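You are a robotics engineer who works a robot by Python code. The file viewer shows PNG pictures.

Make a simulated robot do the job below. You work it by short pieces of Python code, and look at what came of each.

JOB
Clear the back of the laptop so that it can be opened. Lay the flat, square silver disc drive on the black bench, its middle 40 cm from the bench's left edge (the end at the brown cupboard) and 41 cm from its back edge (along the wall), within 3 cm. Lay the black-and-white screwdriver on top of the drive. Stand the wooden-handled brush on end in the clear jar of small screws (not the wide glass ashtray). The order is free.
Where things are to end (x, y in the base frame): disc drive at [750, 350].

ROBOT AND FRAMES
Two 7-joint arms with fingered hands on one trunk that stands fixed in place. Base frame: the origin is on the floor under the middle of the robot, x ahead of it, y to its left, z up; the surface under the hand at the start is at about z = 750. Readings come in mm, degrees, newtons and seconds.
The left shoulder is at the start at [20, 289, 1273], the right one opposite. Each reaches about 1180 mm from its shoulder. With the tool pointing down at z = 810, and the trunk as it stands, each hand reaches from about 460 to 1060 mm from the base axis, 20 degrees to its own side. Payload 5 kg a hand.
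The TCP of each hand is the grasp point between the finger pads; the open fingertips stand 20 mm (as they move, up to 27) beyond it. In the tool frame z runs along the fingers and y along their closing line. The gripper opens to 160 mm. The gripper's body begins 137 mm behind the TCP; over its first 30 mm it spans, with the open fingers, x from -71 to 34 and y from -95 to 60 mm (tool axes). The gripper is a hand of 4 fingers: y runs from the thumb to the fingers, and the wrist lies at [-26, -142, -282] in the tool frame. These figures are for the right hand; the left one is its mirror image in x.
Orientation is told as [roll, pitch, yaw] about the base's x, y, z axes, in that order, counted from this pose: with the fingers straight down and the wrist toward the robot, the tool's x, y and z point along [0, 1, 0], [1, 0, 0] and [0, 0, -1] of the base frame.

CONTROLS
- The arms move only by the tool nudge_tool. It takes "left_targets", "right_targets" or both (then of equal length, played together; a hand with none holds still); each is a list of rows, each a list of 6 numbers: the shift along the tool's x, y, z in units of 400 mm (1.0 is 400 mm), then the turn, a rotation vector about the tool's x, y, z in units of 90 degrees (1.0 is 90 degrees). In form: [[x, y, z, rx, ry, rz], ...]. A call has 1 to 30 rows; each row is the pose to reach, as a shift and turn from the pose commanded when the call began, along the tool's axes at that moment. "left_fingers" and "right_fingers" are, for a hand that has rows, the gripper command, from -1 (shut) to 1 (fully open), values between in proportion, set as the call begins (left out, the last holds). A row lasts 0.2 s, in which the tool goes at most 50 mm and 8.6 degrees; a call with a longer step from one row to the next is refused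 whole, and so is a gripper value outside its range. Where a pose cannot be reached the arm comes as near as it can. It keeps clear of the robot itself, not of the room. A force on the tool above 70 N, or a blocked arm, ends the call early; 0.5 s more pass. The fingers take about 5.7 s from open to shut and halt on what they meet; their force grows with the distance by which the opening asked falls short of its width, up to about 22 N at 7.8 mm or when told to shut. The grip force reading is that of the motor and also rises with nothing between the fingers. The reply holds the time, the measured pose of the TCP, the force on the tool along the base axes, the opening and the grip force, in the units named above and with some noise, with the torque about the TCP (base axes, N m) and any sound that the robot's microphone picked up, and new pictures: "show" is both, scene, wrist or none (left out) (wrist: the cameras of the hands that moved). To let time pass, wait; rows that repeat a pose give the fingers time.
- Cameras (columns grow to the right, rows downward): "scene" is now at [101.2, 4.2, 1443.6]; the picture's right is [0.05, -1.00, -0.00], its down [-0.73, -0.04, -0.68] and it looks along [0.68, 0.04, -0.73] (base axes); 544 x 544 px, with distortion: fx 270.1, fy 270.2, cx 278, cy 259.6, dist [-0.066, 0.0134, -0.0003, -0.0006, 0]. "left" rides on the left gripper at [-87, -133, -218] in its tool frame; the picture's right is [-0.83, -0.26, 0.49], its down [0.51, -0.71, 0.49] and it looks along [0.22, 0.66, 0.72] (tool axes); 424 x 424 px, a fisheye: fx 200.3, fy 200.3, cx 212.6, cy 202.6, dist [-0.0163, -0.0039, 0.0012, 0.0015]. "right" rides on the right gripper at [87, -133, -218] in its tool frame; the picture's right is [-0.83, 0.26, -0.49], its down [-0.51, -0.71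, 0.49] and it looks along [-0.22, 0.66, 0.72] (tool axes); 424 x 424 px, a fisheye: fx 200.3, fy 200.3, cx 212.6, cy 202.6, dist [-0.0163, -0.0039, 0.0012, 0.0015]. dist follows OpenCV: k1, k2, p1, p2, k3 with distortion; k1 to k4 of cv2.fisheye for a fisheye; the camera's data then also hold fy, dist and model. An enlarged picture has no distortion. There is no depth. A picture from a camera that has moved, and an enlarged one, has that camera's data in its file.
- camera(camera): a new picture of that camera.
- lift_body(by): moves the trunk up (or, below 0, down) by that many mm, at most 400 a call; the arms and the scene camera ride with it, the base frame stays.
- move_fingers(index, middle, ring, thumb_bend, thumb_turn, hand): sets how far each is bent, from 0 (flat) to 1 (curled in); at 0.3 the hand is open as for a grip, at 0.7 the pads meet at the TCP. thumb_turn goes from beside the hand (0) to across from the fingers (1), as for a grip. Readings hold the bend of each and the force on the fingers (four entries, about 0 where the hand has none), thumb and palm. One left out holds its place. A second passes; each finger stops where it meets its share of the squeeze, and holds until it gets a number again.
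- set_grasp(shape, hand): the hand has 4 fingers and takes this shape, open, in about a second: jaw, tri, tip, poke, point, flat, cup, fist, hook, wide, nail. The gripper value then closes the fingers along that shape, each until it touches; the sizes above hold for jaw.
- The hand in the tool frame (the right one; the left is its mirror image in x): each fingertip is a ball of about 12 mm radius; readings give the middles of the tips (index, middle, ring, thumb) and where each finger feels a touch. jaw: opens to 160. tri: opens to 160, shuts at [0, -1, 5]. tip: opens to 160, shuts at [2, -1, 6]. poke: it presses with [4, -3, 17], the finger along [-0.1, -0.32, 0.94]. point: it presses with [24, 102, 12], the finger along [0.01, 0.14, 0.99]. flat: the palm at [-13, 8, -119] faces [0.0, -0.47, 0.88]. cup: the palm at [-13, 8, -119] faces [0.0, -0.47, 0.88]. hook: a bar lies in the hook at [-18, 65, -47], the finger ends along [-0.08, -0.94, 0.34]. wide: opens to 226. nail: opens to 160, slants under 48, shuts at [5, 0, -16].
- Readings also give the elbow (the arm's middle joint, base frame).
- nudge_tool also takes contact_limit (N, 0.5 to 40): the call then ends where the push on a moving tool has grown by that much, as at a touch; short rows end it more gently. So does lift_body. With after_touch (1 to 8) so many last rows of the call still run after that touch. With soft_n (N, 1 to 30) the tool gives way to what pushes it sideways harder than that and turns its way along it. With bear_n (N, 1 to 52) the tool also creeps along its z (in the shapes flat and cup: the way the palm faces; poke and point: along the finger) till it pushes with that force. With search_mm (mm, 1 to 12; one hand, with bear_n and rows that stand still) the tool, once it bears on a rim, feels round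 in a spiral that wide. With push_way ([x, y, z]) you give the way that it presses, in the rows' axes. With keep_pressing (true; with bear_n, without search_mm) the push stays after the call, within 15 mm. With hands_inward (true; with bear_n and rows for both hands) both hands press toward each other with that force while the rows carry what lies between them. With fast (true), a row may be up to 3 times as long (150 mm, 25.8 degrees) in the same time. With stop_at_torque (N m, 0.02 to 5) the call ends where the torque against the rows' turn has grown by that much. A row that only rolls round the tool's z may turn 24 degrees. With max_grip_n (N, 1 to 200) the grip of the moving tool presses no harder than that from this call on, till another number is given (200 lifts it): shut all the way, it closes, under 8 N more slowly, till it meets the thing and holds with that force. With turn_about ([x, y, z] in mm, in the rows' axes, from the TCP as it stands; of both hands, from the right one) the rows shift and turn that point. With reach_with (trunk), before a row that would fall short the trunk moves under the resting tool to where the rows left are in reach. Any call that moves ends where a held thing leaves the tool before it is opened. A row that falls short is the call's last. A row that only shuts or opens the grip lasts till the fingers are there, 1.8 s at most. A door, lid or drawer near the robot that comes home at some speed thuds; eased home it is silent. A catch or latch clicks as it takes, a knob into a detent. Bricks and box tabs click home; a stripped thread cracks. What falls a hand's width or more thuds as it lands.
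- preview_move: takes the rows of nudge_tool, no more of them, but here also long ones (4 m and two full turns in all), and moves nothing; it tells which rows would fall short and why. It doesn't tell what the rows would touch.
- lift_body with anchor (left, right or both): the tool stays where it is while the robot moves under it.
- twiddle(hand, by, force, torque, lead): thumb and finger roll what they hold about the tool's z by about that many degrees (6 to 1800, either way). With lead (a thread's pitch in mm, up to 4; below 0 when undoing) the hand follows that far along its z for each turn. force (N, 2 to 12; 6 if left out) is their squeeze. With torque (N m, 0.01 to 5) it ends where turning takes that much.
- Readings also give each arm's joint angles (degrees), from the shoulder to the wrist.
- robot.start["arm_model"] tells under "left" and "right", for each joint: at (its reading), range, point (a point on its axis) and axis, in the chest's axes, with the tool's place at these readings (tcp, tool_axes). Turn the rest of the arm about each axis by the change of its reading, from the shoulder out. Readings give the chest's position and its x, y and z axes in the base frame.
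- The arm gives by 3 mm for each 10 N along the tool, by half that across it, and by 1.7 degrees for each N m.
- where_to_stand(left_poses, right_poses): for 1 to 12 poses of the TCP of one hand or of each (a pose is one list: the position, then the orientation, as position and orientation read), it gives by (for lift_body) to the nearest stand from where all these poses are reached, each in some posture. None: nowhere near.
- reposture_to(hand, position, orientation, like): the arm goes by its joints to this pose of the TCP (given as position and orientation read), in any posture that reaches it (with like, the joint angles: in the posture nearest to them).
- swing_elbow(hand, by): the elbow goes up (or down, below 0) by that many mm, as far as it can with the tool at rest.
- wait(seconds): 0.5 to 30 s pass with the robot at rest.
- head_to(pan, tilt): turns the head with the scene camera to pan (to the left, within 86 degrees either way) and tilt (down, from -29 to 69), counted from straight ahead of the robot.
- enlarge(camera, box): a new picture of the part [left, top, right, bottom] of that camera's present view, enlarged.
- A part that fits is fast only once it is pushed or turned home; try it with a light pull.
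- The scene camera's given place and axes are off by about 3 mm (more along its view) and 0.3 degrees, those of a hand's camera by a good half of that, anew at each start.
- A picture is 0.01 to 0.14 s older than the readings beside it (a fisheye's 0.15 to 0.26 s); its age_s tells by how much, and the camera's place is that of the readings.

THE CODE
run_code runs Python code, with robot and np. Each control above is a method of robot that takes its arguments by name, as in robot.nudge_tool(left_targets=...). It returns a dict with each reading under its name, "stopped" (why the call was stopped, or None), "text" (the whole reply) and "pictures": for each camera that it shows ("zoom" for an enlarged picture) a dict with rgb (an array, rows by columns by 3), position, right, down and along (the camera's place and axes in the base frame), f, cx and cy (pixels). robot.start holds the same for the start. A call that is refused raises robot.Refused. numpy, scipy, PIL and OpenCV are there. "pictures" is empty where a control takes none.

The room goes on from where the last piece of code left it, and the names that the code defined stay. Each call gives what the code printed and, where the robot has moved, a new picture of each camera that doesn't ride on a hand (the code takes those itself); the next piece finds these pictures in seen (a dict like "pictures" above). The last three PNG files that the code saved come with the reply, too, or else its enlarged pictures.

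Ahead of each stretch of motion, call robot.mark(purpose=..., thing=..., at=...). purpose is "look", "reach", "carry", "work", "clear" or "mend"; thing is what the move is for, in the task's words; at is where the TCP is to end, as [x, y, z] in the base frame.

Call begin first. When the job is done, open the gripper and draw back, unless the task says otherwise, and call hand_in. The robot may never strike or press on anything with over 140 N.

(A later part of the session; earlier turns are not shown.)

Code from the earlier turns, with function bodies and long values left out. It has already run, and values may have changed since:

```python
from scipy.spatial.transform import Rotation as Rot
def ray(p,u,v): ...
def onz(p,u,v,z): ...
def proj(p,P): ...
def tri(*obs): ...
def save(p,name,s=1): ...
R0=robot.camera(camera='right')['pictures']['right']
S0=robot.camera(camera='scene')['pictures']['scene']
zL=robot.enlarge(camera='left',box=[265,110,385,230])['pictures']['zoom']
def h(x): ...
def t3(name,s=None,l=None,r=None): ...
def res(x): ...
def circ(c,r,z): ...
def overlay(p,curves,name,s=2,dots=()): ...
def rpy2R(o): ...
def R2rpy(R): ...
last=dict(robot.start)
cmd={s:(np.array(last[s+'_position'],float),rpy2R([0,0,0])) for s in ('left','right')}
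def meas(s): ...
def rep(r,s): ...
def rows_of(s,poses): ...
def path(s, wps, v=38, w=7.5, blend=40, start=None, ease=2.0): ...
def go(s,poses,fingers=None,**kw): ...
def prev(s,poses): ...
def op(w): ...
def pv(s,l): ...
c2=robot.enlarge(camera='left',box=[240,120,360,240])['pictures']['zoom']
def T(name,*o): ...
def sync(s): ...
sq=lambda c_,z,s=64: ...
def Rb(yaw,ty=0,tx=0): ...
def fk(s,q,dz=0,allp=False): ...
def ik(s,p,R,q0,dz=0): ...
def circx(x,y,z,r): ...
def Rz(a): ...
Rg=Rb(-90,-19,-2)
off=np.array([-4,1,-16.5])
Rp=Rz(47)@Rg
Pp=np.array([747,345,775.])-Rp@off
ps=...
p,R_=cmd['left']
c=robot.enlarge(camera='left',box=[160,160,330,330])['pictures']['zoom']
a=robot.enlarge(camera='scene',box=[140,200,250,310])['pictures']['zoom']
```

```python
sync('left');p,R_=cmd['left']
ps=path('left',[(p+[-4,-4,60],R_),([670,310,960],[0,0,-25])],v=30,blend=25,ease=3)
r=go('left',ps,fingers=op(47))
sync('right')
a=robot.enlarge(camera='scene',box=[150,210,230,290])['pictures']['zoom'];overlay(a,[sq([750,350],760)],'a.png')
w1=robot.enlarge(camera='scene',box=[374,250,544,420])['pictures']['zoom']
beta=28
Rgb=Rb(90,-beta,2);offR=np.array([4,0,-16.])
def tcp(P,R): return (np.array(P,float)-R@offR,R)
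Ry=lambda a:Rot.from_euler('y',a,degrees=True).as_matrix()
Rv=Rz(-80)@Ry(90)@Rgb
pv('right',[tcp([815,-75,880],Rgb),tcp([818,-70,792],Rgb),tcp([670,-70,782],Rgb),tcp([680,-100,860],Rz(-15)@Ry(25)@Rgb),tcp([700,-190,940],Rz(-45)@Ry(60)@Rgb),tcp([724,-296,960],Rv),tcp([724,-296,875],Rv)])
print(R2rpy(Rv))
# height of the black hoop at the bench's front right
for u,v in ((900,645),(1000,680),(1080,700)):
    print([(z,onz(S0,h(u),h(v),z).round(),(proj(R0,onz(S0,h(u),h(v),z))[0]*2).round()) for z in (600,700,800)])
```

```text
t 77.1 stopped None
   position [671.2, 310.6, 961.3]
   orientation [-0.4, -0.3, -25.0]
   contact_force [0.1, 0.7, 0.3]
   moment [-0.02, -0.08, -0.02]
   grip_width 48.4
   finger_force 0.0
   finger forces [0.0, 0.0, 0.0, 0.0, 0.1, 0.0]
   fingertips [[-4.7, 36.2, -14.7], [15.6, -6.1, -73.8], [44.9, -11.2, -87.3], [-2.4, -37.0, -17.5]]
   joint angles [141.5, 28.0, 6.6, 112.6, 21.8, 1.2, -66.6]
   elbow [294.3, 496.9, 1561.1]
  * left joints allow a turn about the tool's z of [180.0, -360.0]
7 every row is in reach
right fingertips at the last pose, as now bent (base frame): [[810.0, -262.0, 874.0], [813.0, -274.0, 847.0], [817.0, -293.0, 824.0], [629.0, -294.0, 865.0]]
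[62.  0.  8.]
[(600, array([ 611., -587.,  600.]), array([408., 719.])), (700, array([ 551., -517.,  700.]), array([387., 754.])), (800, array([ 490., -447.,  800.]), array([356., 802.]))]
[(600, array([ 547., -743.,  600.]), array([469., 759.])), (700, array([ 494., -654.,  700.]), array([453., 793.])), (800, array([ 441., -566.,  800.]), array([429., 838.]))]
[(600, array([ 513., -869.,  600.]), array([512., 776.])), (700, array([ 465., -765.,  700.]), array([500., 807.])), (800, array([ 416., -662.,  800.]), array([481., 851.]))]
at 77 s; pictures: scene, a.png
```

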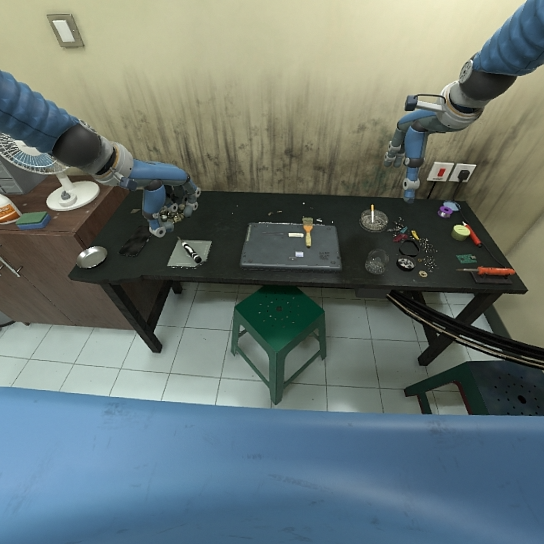

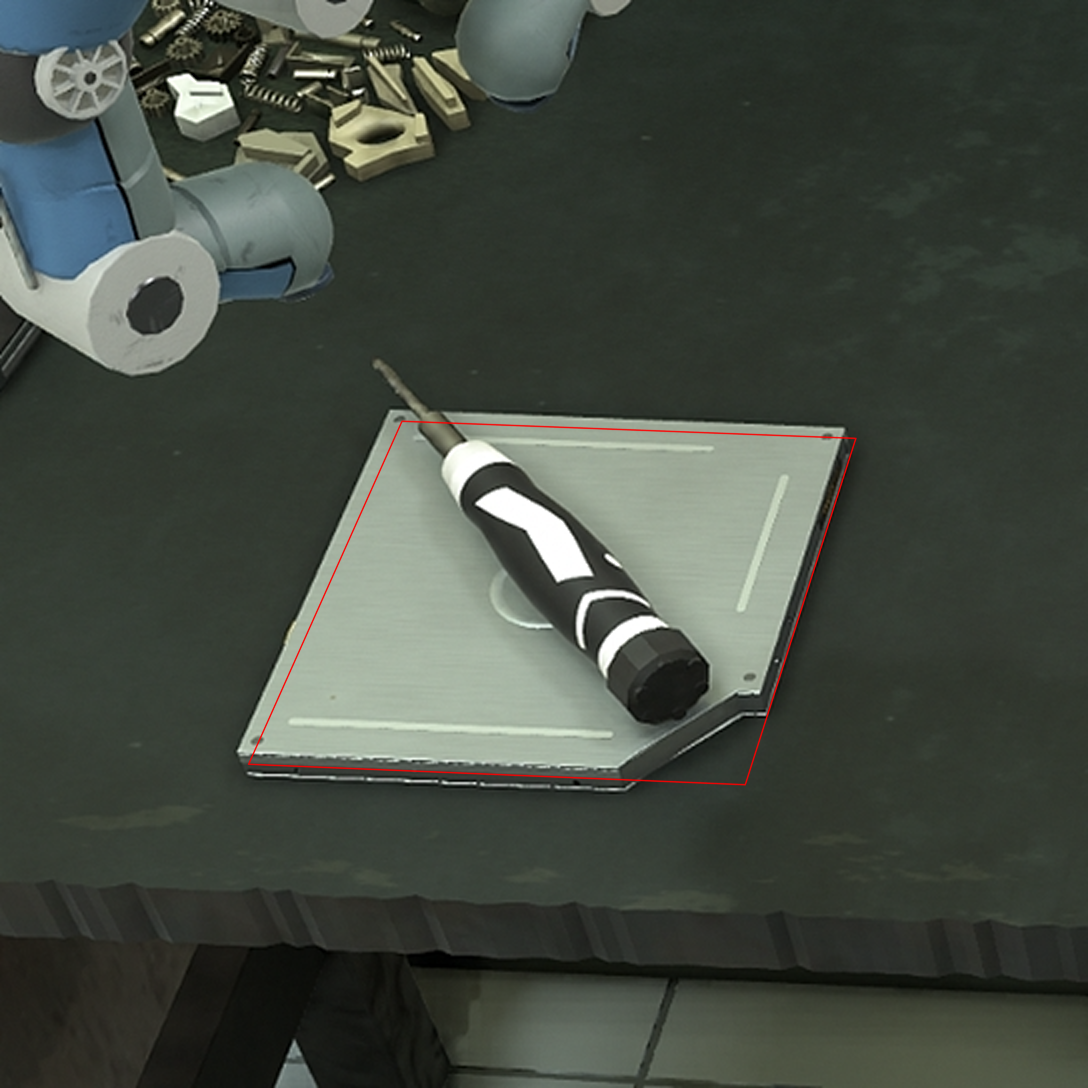

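```python
robot.mark(purpose='reach',thing='brush',at=[float(x) for x in tcp([818,-70,792],Rgb)[0]])
r=robot.set_grasp(shape='nail',hand='right');rep(r,'right');sync('right')
ps=path('right',[tcp([812,-85,890],Rb(85,-26,2)),tcp([818,-70,822],Rgb)],v=22,w=5,blend=25,ease=3)
print(len(ps))
r=go('right',ps,fingers=op(34))
def tipsW(s):
    p,R_=meas(s);W=(R_@np.array(last[s+'_fingertips']).T).T+p;print('tips',W[0].round(1),W[3].round(1))
    if s+'_touch' in r: print('touch',[(R_@np.array(t)+p).round(1) for t in r[s+'_touch'] if t])
    return W
W=tipsW('right')
c=robot.enlarge(camera='right',box=[94,160,284,350])['pictures']['zoom'];save(c,'c.png',2)
a=robot.enlarge(camera='scene',box=[265,190,355,280])['pictures']['zoom'];save(a,'a.png',2)
Lp=robot.camera(camera='left')['pictures']['left'];save(Lp,'L.png',2)
```

```text
t 78.0 stopped None
   position [787.0, -300.4, 1060.4]
   orientation [-0.2, 0.1, -0.1]
   contact_force [0.0, 0.0, 0.9]
   moment [-0.02, -0.02, -0.02]
   grip_width 151.8
   finger_force 0.0
   finger forces [0.0, 0.0, 0.0, 0.0, 0.0, 0.0]
   fingertips [[1.4, 91.0, 4.4], [-15.9, -4.9, -70.9], [-45.2, -12.6, -79.2], [0.4, -93.5, 2.6]]
   joint angles [143.3, 3.9, -1.1, 97.3, -0.6, -8.7, -3.4]
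   elbow [312.1, -318.9, 1606.4]
24
t 84.3 stopped None
   position [827.9, -68.9, 813.5]
   orientation [-27.9, -2.2, 90.1]
   contact_force [0.2, -0.7, 0.2]
   moment [0.0, 0.01, 0.01]
   grip_width 34.8
   finger_force 0.0
   finger forces [0.0, 0.0, 0.0, 0.1, 0.0, 0.0]
   fingertips [[4.6, 29.2, -14.2], [-14.8, -5.4, -73.3], [-44.7, -11.1, -87.4], [3.1, -30.6, -17.1]]
   joint angles [90.8, 26.9, 60.7, 75.6, -50.3, -18.1, -78.7]
   elbow [432.2, -462.6, 1262.6]
  * right joints allow a turn about the tool's z of [360.0, -130.0]
tips [817.1 -40.1 825. ] [ 817.2 -100.   826. ]
at 84 s; pictures: scene, c.png, a.png, L.png
```

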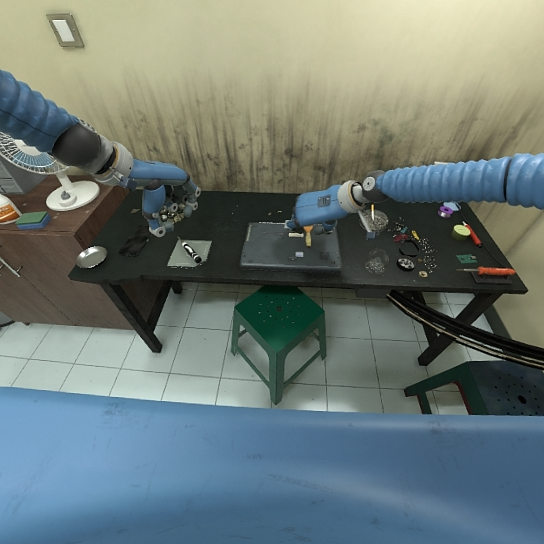

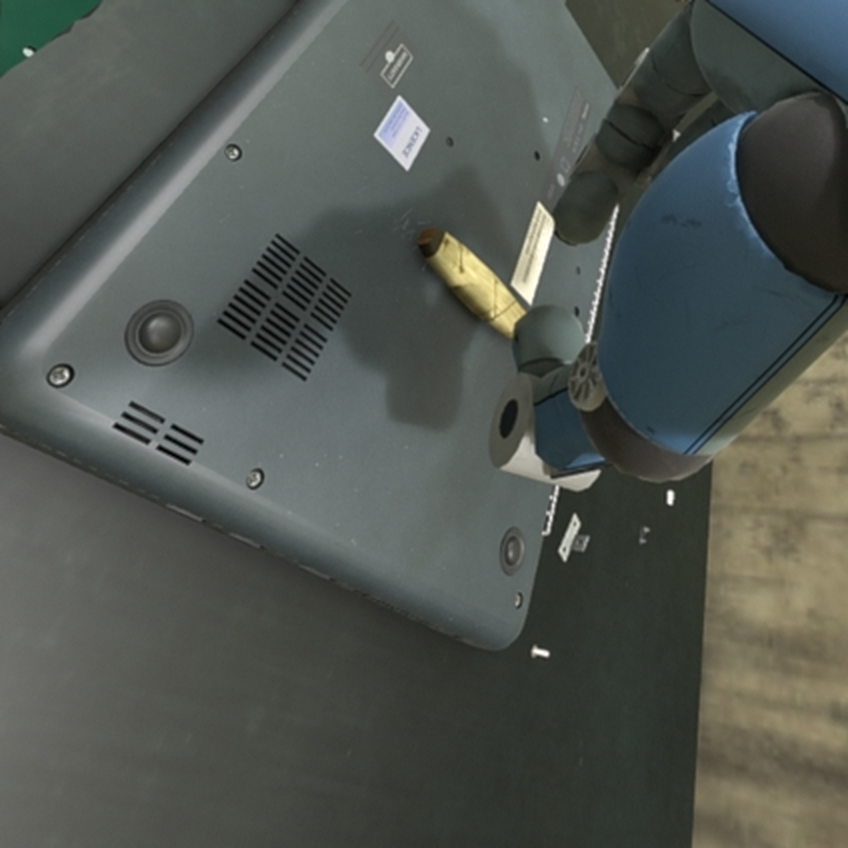

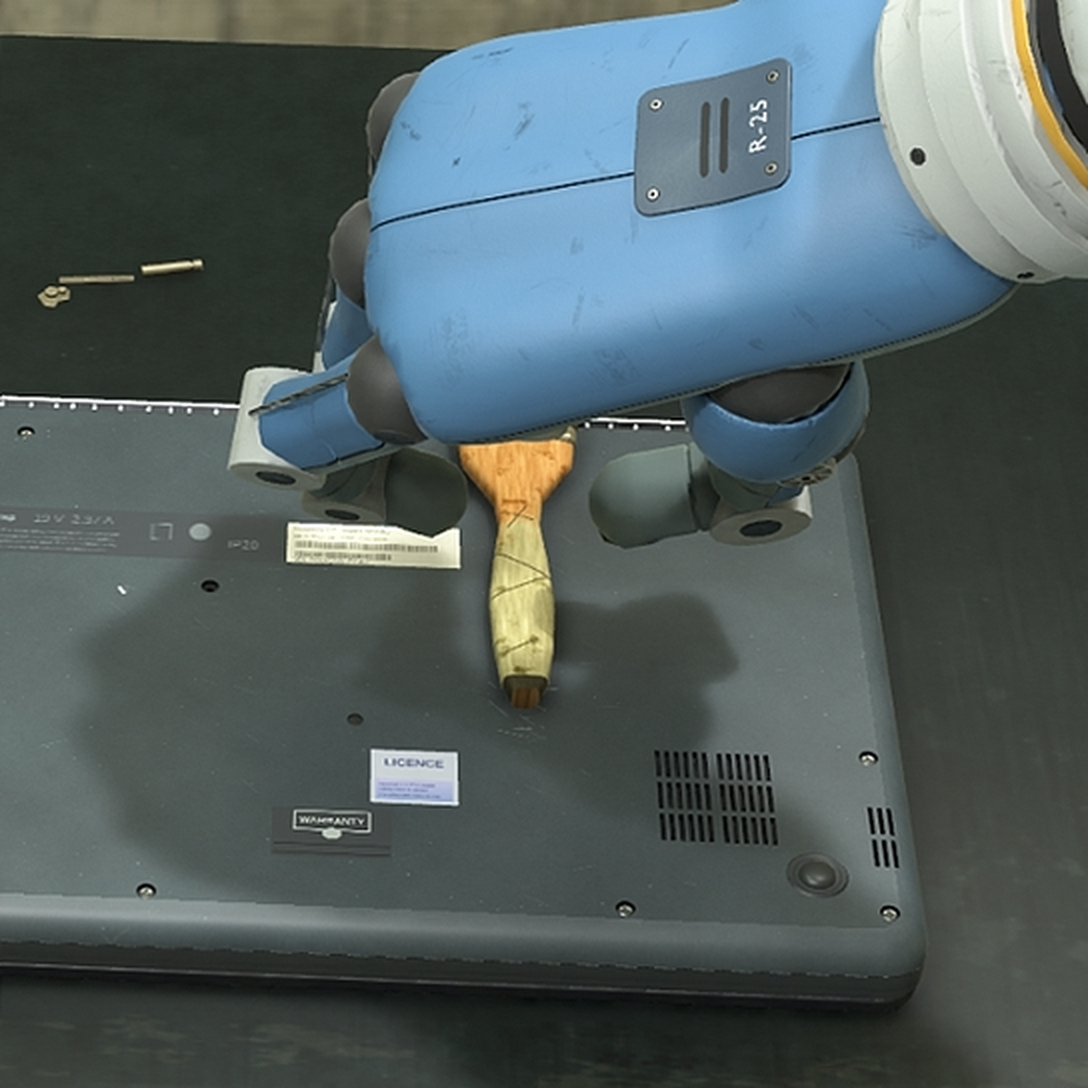

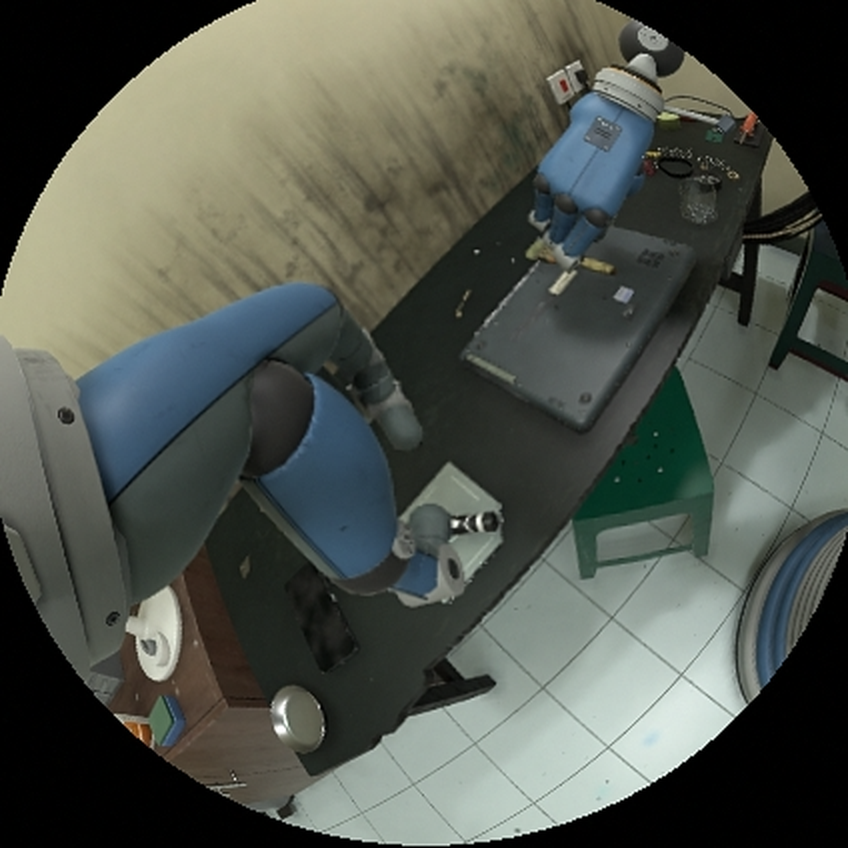

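```python
T('brend',(c,425,243),(c2,345,703));print(onz(c,h(425),h(243),782))
T('F2',(c,233,152),(zL,612,483)); print('front edge',[onz(c,h(150),h(155),z) for z in (768,772)])
sync('right')
r=go('right',path('right',[tcp([818,-70,800],Rgb)],v=12,ease=1.5))
p,R_=cmd['right']
r=go('right',[(p-[0,0,d],R_) for d in np.arange(2,15,1.5)],contact_limit=2)
W=tipsW('right')
assert W[0][2]<796
r=go('right',[cmd['right']]*2,bear_n=3)
r=go('right',[cmd['right']]*3,fingers=-1,bear_n=3,max_grip_n=5)
W=tipsW('right')
c=robot.enlarge(camera='right',box=[130,190,250,310])['pictures']['zoom'];save(c,'c.png',2)
a=robot.enlarge(camera='scene',box=[265,190,355,280])['pictures']['zoom'];save(a,'a.png',2)
```

```text
brend [782.7 -72.  777.5] [0.1, 0.1]
[779.297 -75.327 782.   ]
F2 [702.4 -97.2 776.7] [1.5, 1.5]
front edge [array([ 685.719, -110.956,  768.   ]), array([ 684.976, -112.966,  772.   ])]
t 85.4 stopped None
   position [830.8, -68.5, 788.1]
   orientation [-28.0, -2.2, 90.2]
   contact_force [-0.1, 0.3, -0.4]
   moment [-0.03, -0.02, -0.02]
   grip_width 34.8
   finger_force 0.1
   finger forces [0.1, 0.0, 0.1, 0.0, 0.1, 0.1]
   fingertips [[4.6, 29.2, -14.2], [-14.8, -5.4, -73.3], [-44.7, -11.1, -87.4], [3.1, -30.6, -17.1]]
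   joint angles [87.8, 26.3, 62.0, 73.3, -49.9, -18.1, -81.2]
   elbow [436.5, -458.7, 1238.9]
  * right joints allow a turn about the tool's z of [360.0, -130.0]
t 87.5 stopped stopped in row 8 (right hand): the force on the tool changed by as much as was asked; the commanded pose now lies on the row's line, as far along as the tool got
   position [828.9, -69.0, 779.7]
   orientation [-27.9, -2.3, 90.2]
   contact_force [1.1, 0.7, 0.3]
   moment [0.0, -0.01, -0.02]
   grip_width 34.8
   finger_force 0.1
   finger forces [0.0, 0.1, 0.0, 0.1, 0.4, 0.0]
   fingertips [[4.6, 29.2, -14.2], [-14.8, -5.4, -73.3], [-44.7, -11.1, -87.4], [3.1, -30.6, -17.1]]
   joint angles [87.0, 26.3, 62.2, 73.0, -49.8, -17.8, -81.9]
   elbow [434.0, -459.1, 1235.4]
  * right_touch [None, None, None, [11.9, -23.5, -4.4]]
  * right joints allow a turn about the tool's z of [360.0, -130.0]
  * stopped in row 8 (right hand) the force on the tool changed by as much as was asked; the commanded pose now lies on the row's line, as far along as the tool got
tips [818.1 -40.3 791.3] [ 818.3 -100.2  792.1]
touch [array([816.4, -92.5, 777.1])]
t 88.5 stopped None
   position [828.4, -69.3, 778.5]
   orientation [-27.8, -2.3, 90.2]
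   contact_force [-0.4, -0.9, 2.8]
   moment [-0.01, 0.04, 0.02]
   grip_width 34.0
   finger_force 0.0
   finger forces [1.7, 0.1, 0.0, 0.0, 1.8, 0.0]
   fingertips [[4.6, 29.2, -14.2], [-14.8, -5.4, -73.3], [-44.7, -11.1, -87.4], [3.3, -30.8, -17.4]]
   joint angles [86.8, 26.2, 62.4, 72.7, -49.8, -17.9, -82.1]
   elbow [432.6, -458.1, 1235.6]
  * left_mean force [0.08, 0.02, -0.04]
  * right_mean force [-0.68, -0.15, 2.25]
  * right_touch [[10.7, 22.7, -1.6], None, None, [12.8, -22.0, -3.7]]
  * right joints allow a turn about the tool's z of [360.0, -130.0]
t 90.8 stopped None
   position [830.4, -69.2, 780.4]
   orientation [-27.9, -2.4, 90.1]
   contact_force [0.7, 1.1, 4.9]
   moment [0.03, 0.01, -0.01]
   grip_width 11.0
   finger_force 4.7
   finger forces [5.7, 0.1, 0.0, 0.1, 3.8, 0.0]
   fingertips [[7.2, 15.6, -15.0], [-14.4, -4.6, -87.8], [-45.2, -9.6, -99.3], [2.8, -21.1, -18.7]]
   joint angles [86.8, 26.3, 62.5, 72.7, -49.7, -17.9, -82.1]
   elbow [432.6, -458.1, 1235.6]
  * left_mean force [0.15, 0.14, -0.13]
  * right_mean force [0.62, 0.56, 3.78]
  * right_touch [[9.4, 7.8, -6.8], None, None, [4.7, -10.6, -7.9]]
  * right joints allow a turn about the tool's z of [360.0, -130.0]
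tips [817.  -54.1 790.9] [819.2 -90.9 794.7]
touch [array([818.9, -61.5, 782.3]), array([822.6, -80. , 784.7])]
at 91 s; pictures: scene, c.png, a.png
```

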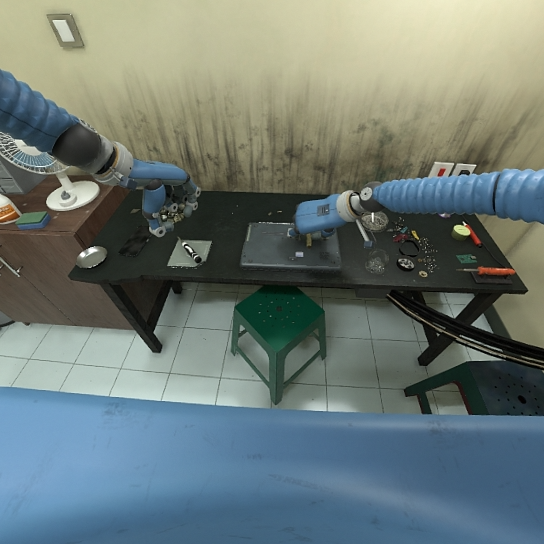

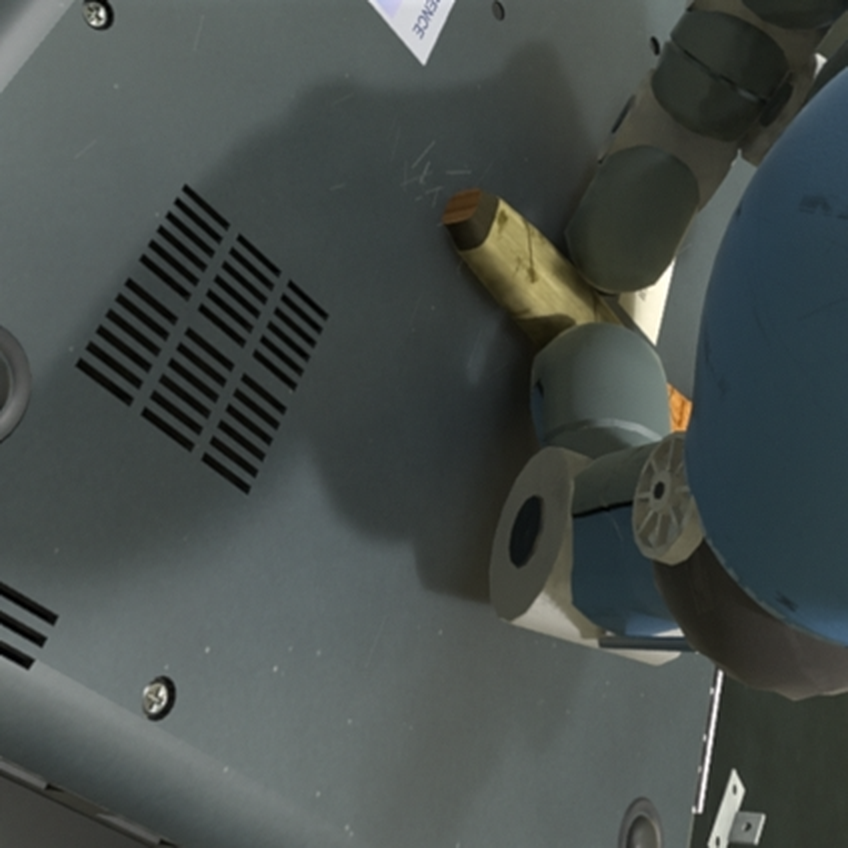

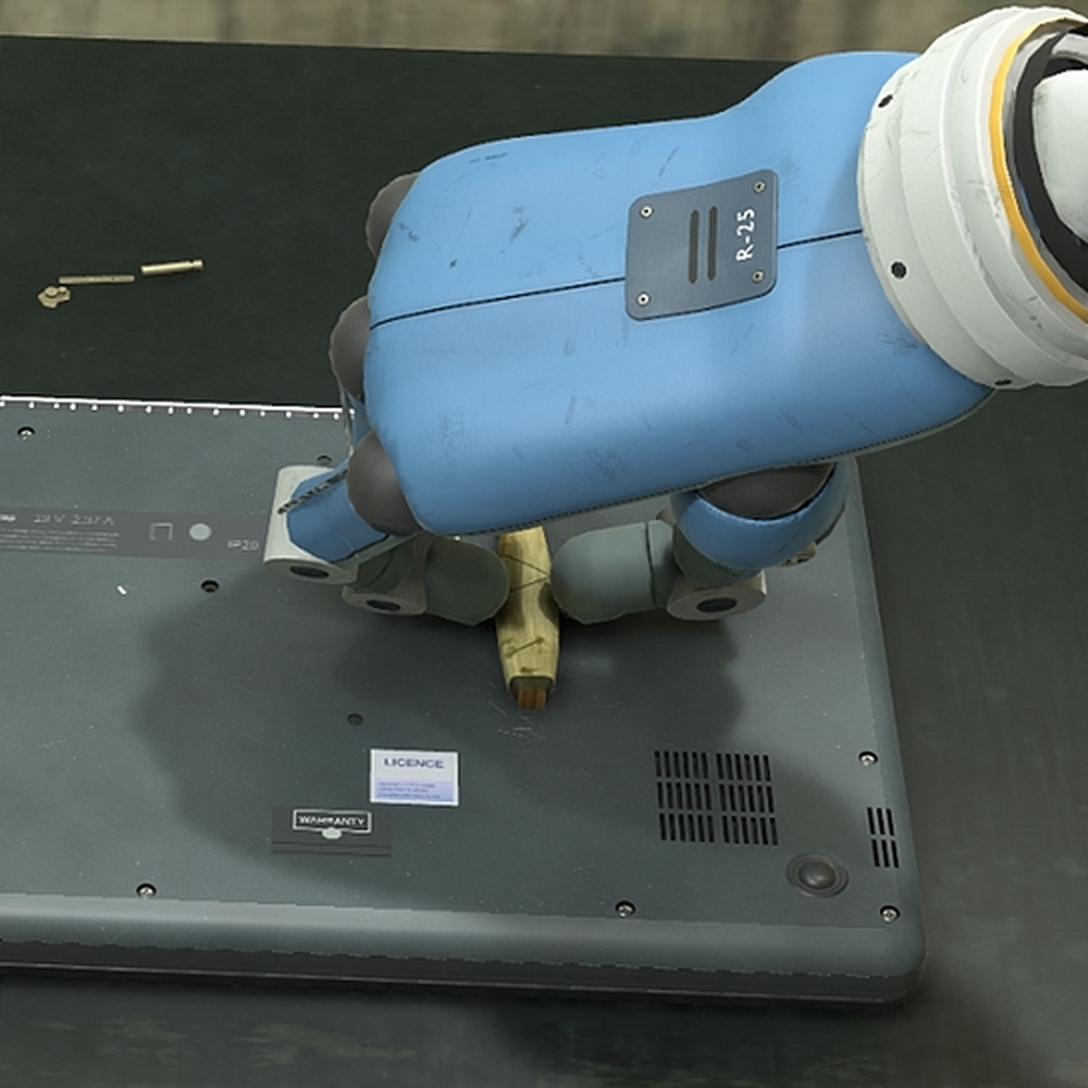

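```python
robot.mark(purpose='work',thing='brush',at=[712,-70,780])
sync('right')
r=go('right',[cmd['right']],fingers=op(25));sync('right')
p,R_=cmd['right']
r=go('right',path('right',[([856,-70,779.8],Rgb)],v=11,ease=1.5))
r=go('right',[cmd['right']],fingers=op(5),max_grip_n=3)
W=tipsW('right')
c0=robot.enlarge(camera='right',box=[130,190,250,310])['pictures']['zoom'];save(c0,'c0.png',2)
p,R_=cmd['right']
r=go('right',path('right',[(p+[-60,0,0],R_)],v=10))
W=tipsW('right')
c=robot.enlarge(camera='right',box=[130,190,250,310])['pictures']['zoom'];save(c,'c.png',2)
```

```text
t 92.8 stopped None
   position [830.0, -69.3, 780.0]
   orientation [-27.8, -2.4, 90.1]
   contact_force [-0.4, -0.3, 0.8]
   moment [-0.01, 0.03, -0.02]
   grip_width 26.0
   finger_force 0.0
   finger forces [0.1, 0.1, 0.0, 0.0, 0.0, 0.1]
   fingertips [[5.3, 26.4, -14.9], [-16.1, -5.4, -73.7], [-45.6, -11.5, -86.5], [3.2, -26.5, -18.9]]
   joint angles [86.9, 26.3, 62.4, 72.7, -49.7, -17.9, -82.0]
   elbow [430.6, -459.1, 1235.6]
  * left_mean force [0.15, 0.25, -0.06]
  * right_mean force [0.15, 0.17, 0.73]
  * right joints allow a turn about the tool's z of [360.0, -130.0]
t 94.0 stopped None
   position [856.5, -70.1, 779.6]
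   orientation [-28.0, -1.7, 90.2]
   contact_force [-0.5, -1.0, 1.4]
   moment [0.03, 0.01, 0.01]
   grip_width 25.9
   finger_force 0.0
   finger forces [1.1, 0.0, 0.0, 0.0, 0.0, 0.1]
   fingertips [[4.8, 24.6, -15.3], [-15.5, -6.0, -74.4], [-45.6, -11.5, -86.5], [3.2, -26.5, -18.9]]
   joint angles [84.7, 24.4, 65.7, 66.6, -48.4, -21.8, -85.7]
   elbow [436.6, -444.8, 1219.6]
  * right_touch [[10.9, 18.9, -2.6], None, None, None]
  * right joints allow a turn about the tool's z of [220.0, -60.0]
t 97.5 stopped None
   position [857.0, -70.1, 779.7]
   orientation [-28.2, -1.8, 90.2]
   contact_force [-0.6, 0.8, 1.6]
   moment [0.01, 0.0, 0.03]
   grip_width 11.8
   finger_force 2.7
   finger forces [1.4, 0.0, 0.0, 0.1, 0.2, 0.0]
   fingertips [[6.5, 18.0, -16.1], [-15.3, -5.2, -83.1], [-44.8, -11.0, -96.4], [3.6, -18.5, -18.4]]
   joint angles [84.8, 24.4, 65.5, 66.8, -48.5, -21.4, -85.5]
   elbow [439.5, -443.7, 1222.5]
  * left_mean force [0.11, 0.1, 0.15]
  * right_mean force [-0.07, 0.27, 0.72]
  * right_touch [[11.4, 9.7, -3.9], None, None, None]
  * right joints allow a turn about the tool's z of [220.0, -60.0]
tips [843.6 -52.5 791.4] [845.2 -89.1 793.6]
touch [array([845.1, -60.4, 778.1])]
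t 99.6 stopped None
   position [794.8, -71.3, 780.3]
   orientation [-28.6, -1.6, 89.7]
   contact_force [1.0, 0.0, 4.0]
   moment [-0.02, 0.03, 0.0]
   grip_width 9.6
   finger_force 3.2
   finger forces [4.1, 0.0, 0.0, 0.1, 1.1, 0.0]
   fingertips [[6.4, 17.5, -14.4], [-15.3, -5.2, -83.1], [-44.8, -11.0, -96.4], [2.7, -17.6, -17.8]]
   joint angles [92.3, 26.8, 53.7, 81.1, -51.0, -10.1, -76.0]
   elbow [428.5, -466.6, 1271.4]
  * right_touch [[11.3, 8.8, -4.2], None, None, [8.5, -8.0, -10.5]]
  * right joints allow a turn about the tool's z of [360.0, -150.0]
tips [782.4 -54.  790.4] [783.8 -89.2 794.1]
touch [array([782.9, -62.4, 778.8]), array([782.3, -79.4, 785.2])]
at 100 s; pictures: scene, c0.png, c.png
```

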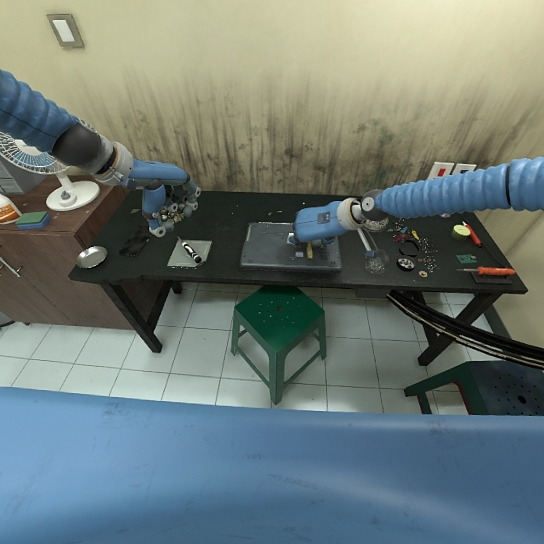

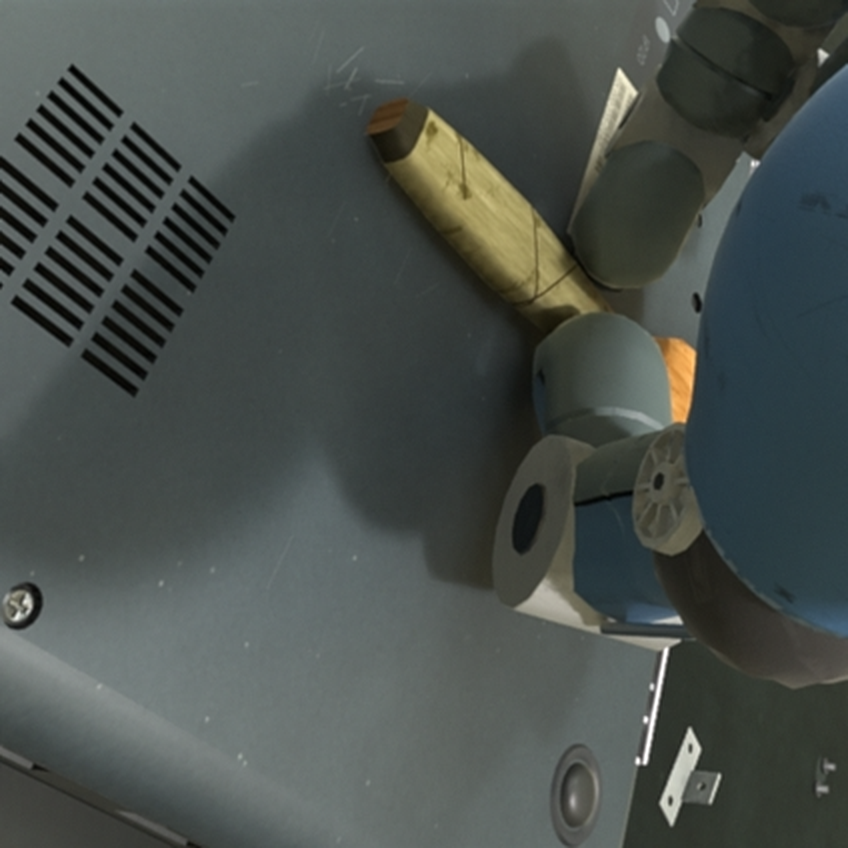

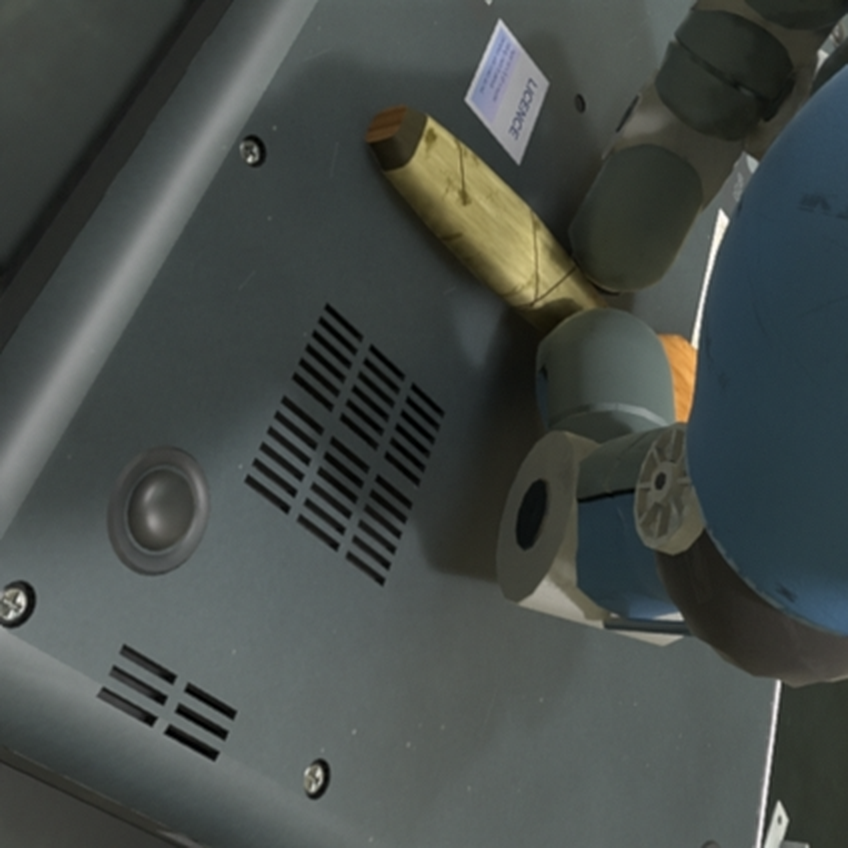

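```python
p,R_=cmd['right']
r=go('right',path('right',[(p+[-82,0,0.4],R_)],v=12))
W=tipsW('right')
c0=robot.enlarge(camera='right',box=[130,190,250,310])['pictures']['zoom'];save(c0,'c0.png',2)
sync('right')
r=go('right',[cmd['right']],fingers=op(30));sync('right')
c=robot.enlarge(camera='right',box=[130,190,250,310])['pictures']['zoom'];save(c,'c.png',2)
b=robot.enlarge(camera='left',box=[285,100,375,190])['pictures']['zoom'];save(b,'b.png',2)
```

```text
t 101.8 stopped None
   position [714.3, -69.9, 779.7]
   orientation [-28.6, -1.6, 89.8]
   contact_force [2.3, -0.2, 5.1]
   moment [0.04, 0.03, -0.03]
   grip_width 8.2
   finger_force 3.1
   finger forces [5.3, 0.0, 0.0, 0.0, 1.3, 0.0]
   fingertips [[5.8, 15.7, -14.6], [-15.3, -5.2, -83.1], [-44.8, -11.0, -96.4], [2.7, -17.6, -17.8]]
   joint angles [103.3, 24.1, 37.0, 96.6, -48.3, 5.6, -69.5]
   elbow [431.9, -451.7, 1341.5]
  * right_touch [[11.9, 8.5, -3.3], None, None, [8.2, -8.1, -10.3]]
  * right joints allow a turn about the tool's z of [360.0, -240.0]
tips [702.3 -54.4 790.2] [703.3 -87.9 793.5]
touch [array([702.3, -61.3, 777.1]), array([702.1, -78.1, 784.6])]
t 103.5 stopped None
   position [715.2, -70.4, 781.0]
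   orientation [-28.4, -1.6, 89.8]
   contact_force [0.5, 0.1, 0.4]
   moment [-0.01, 0.0, 0.0]
   grip_width 31.1
   finger_force 0.2
   finger forces [0.0, 0.0, 0.1, 0.1, 0.0, 0.0]
   fingertips [[5.2, 27.9, -15.4], [-15.1, -5.5, -74.4], [-44.9, -11.1, -86.9], [3.5, -30.0, -18.4]]
   joint angles [103.2, 24.1, 37.0, 96.6, -48.3, 5.4, -69.5]
   elbow [431.9, -451.7, 1341.5]
  * left_mean force [-0.2, 0.06, -0.04]
  * right_mean force [0.13, 0.08, 1.07]
  * right joints allow a turn about the tool's z of [360.0, -240.0]
at 104 s; pictures: scene, c0.png, c.png, b.png
```

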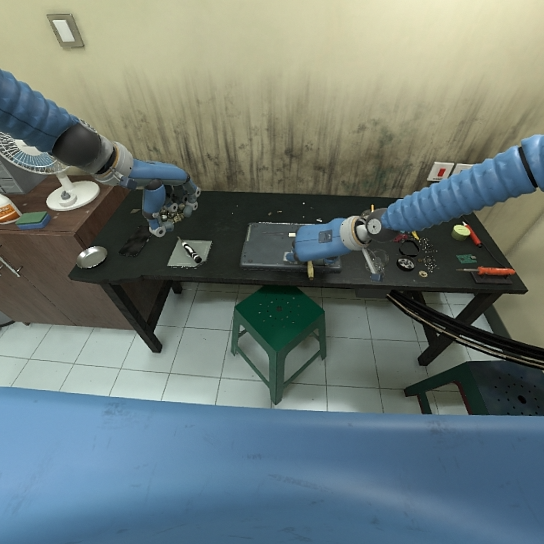

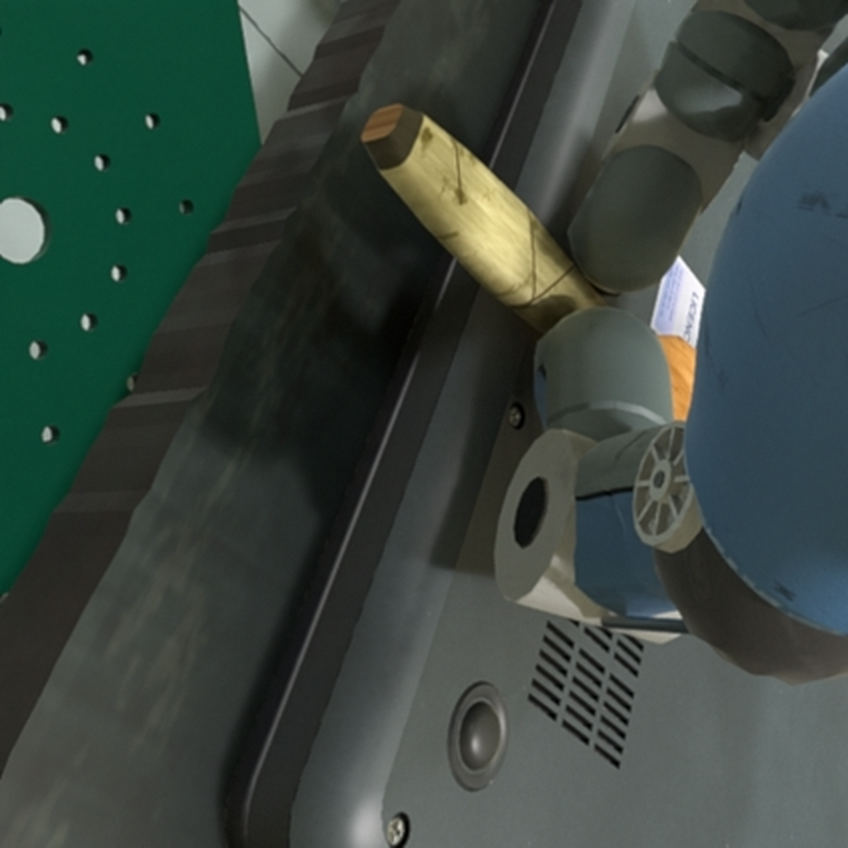

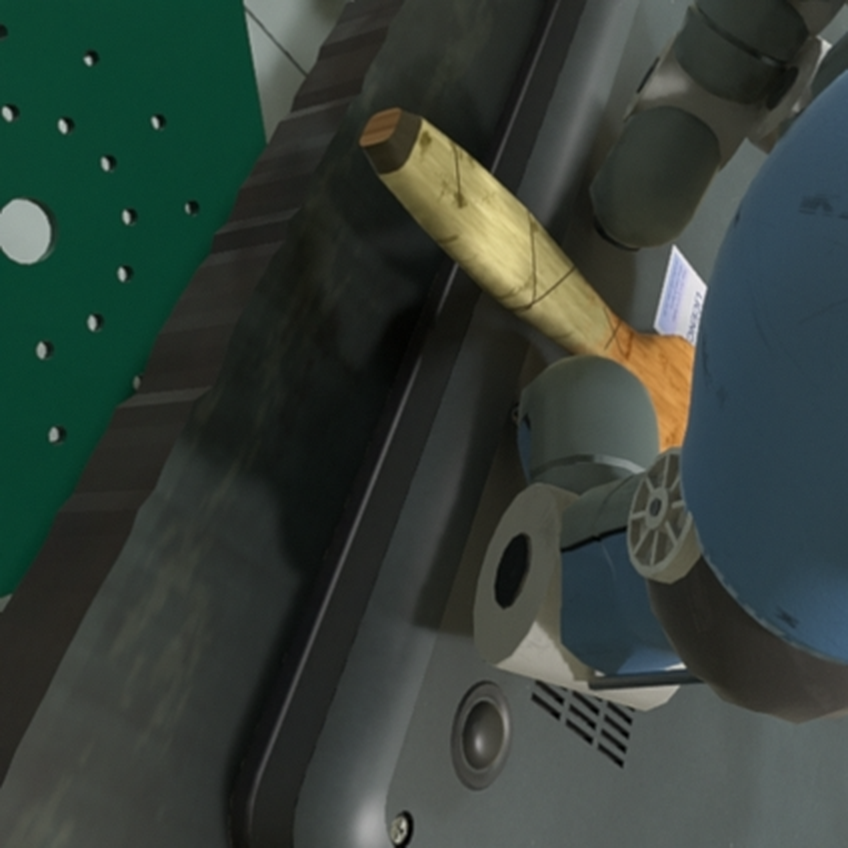

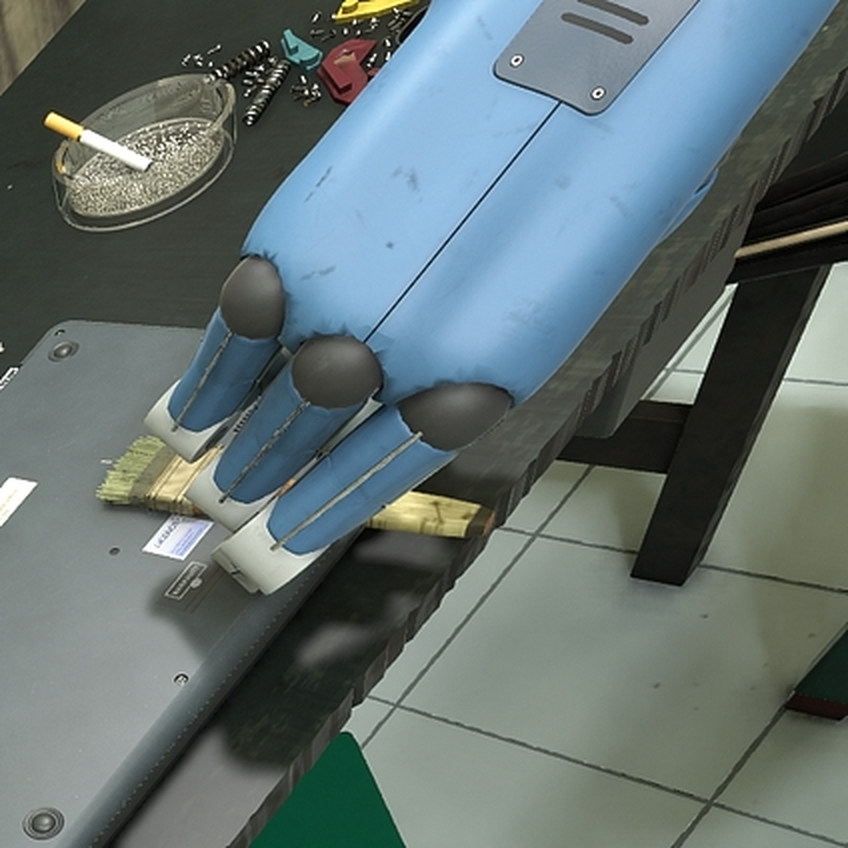

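```python
T('end',(c,380,128),(b,491,521))
offR=np.array([4.3,0,-16.7]);Rg2=Rb(90,-28,5)
robot.mark(purpose='reach',thing='brush',at=[float(x) for x in tcp([672,-71,781.5],Rg2)[0]])
r=go('right',path('right',[tcp([674,-71,793],Rg2),tcp([672,-71,788],Rg2)],v=10,blend=4,ease=1.5))
W=tipsW('right');sync('right');z0=(cmd['right'][0]+cmd['right'][1]@offR)[2]
r=go('right',[tcp([672,-71,z],Rg2) for z in np.linspace(z0,781.3,5)[1:]],contact_limit=2.5)
W=tipsW('right')
c=robot.enlarge(camera='right',box=[130,190,250,310])['pictures']['zoom'];save(c,'c.png',2)
```

```text
end [639.5 -76.4 780.9] [0.7, 0.7]
t 105.8 stopped None
   position [683.3, -70.4, 772.8]
   orientation [-27.8, -5.0, 90.1]
   contact_force [-0.2, 0.2, -0.4]
   moment [0.02, -0.03, 0.0]
   grip_width 31.4
   finger_force 0.0
   finger forces [0.0, 0.0, 0.1, 0.0, 0.0, 0.0]
   fingertips [[5.2, 27.9, -15.4], [-15.1, -5.5, -74.4], [-44.9, -11.1, -86.9], [3.5, -30.0, -18.4]]
   joint angles [101.3, 28.2, 38.3, 100.8, -50.2, 8.2, -70.7]
   elbow [423.3, -478.8, 1326.3]
  * right joints allow a turn about the tool's z of [360.0, -270.0]
tips [671.5 -43.6 786.4] [ 671.7 -101.6  784.8]
t 107.0 stopped None
   position [682.3, -69.6, 768.9]
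   orientation [-27.8, -5.0, 90.1]
   contact_force [-0.4, 0.0, -0.5]
   moment [0.02, 0.02, 0.02]
   grip_width 31.4
   finger_force 0.0
   finger forces [0.0, 0.0, 0.0, 0.0, 0.0, 0.1]
   fingertips [[5.2, 27.9, -15.4], [-15.1, -5.5, -74.4], [-44.9, -11.1, -86.9], [3.5, -30.0, -18.4]]
   joint angles [100.6, 28.1, 38.5, 100.4, -50.4, 8.3, -70.7]
   elbow [420.5, -477.7, 1323.2]
  * right joints allow a turn about the tool's z of [360.0, -270.0]
tips [670.5 -42.8 782.5] [ 670.7 -100.8  780.9]
at 107 s; pictures: scene, c.png
```

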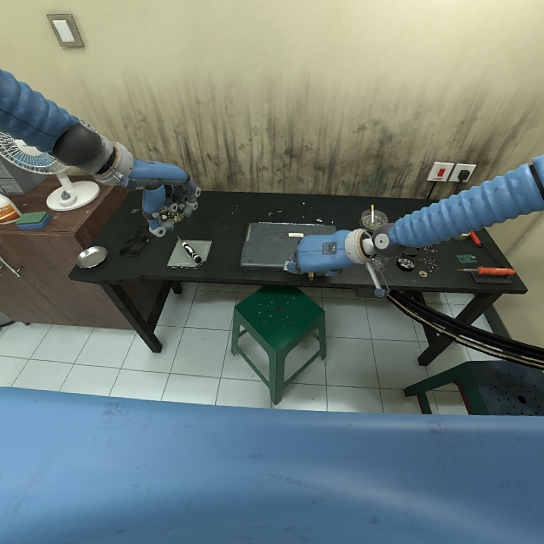

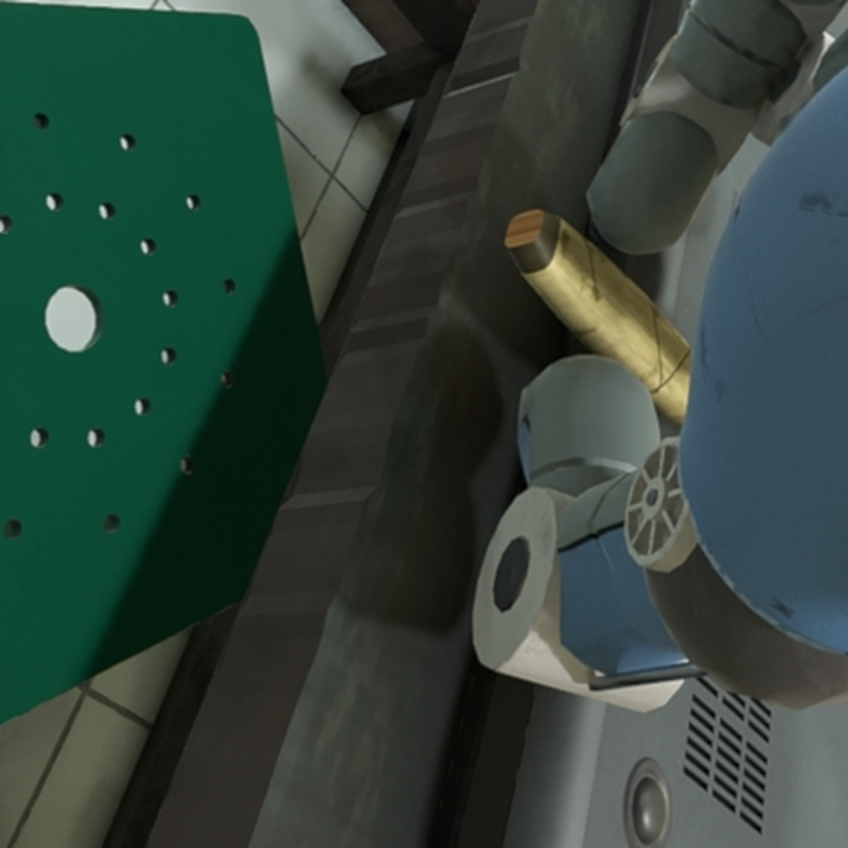

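```python
p,R_=cmd['right']
r=go('right',[(p+[1.5,0,-0.3],R_)]*8,fingers=-1,max_grip_n=8)
W=tipsW('right')
c0=robot.enlarge(camera='right',box=[130,190,250,310])['pictures']['zoom'];save(c0,'c0.png',2)
b0=robot.enlarge(camera='left',box=[285,100,375,190])['pictures']['zoom'];save(b0,'b0.png',2)
```

```text
t 109.3 stopped None
   position [684.3, -70.3, 767.0]
   orientation [-27.8, -5.0, 90.1]
   contact_force [0.2, -0.4, 1.0]
   moment [0.01, -0.01, 0.0]
   grip_width 13.6
   finger_force 8.0
   finger forces [6.5, 0.0, 0.0, 0.1, 6.4, 0.0]
   fingertips [[6.4, 18.1, -14.5], [-15.3, -4.8, -90.8], [-44.9, -7.8, -102.2], [3.2, -21.1, -18.4]]
   joint angles [100.4, 28.1, 38.7, 100.1, -50.6, 8.1, -70.7]
   elbow [422.0, -480.0, 1319.2]
  * left_mean force [0.23, 0.1, 0.3]
  * right_mean force [0.04, -0.07, 0.03]
  * right_touch [[5.4, 8.1, -15.4], None, None, [3.5, -11.2, -17.4]]
  * right joints allow a turn about the tool's z of [360.0, -270.0]
tips [671.8 -53.1 778.4] [672.9 -92.6 779.9]
touch [array([672.3, -63.2, 778.8]), array([673.1, -82.7, 779.7])]
at 109 s; pictures: scene, c0.png, b0.png
```

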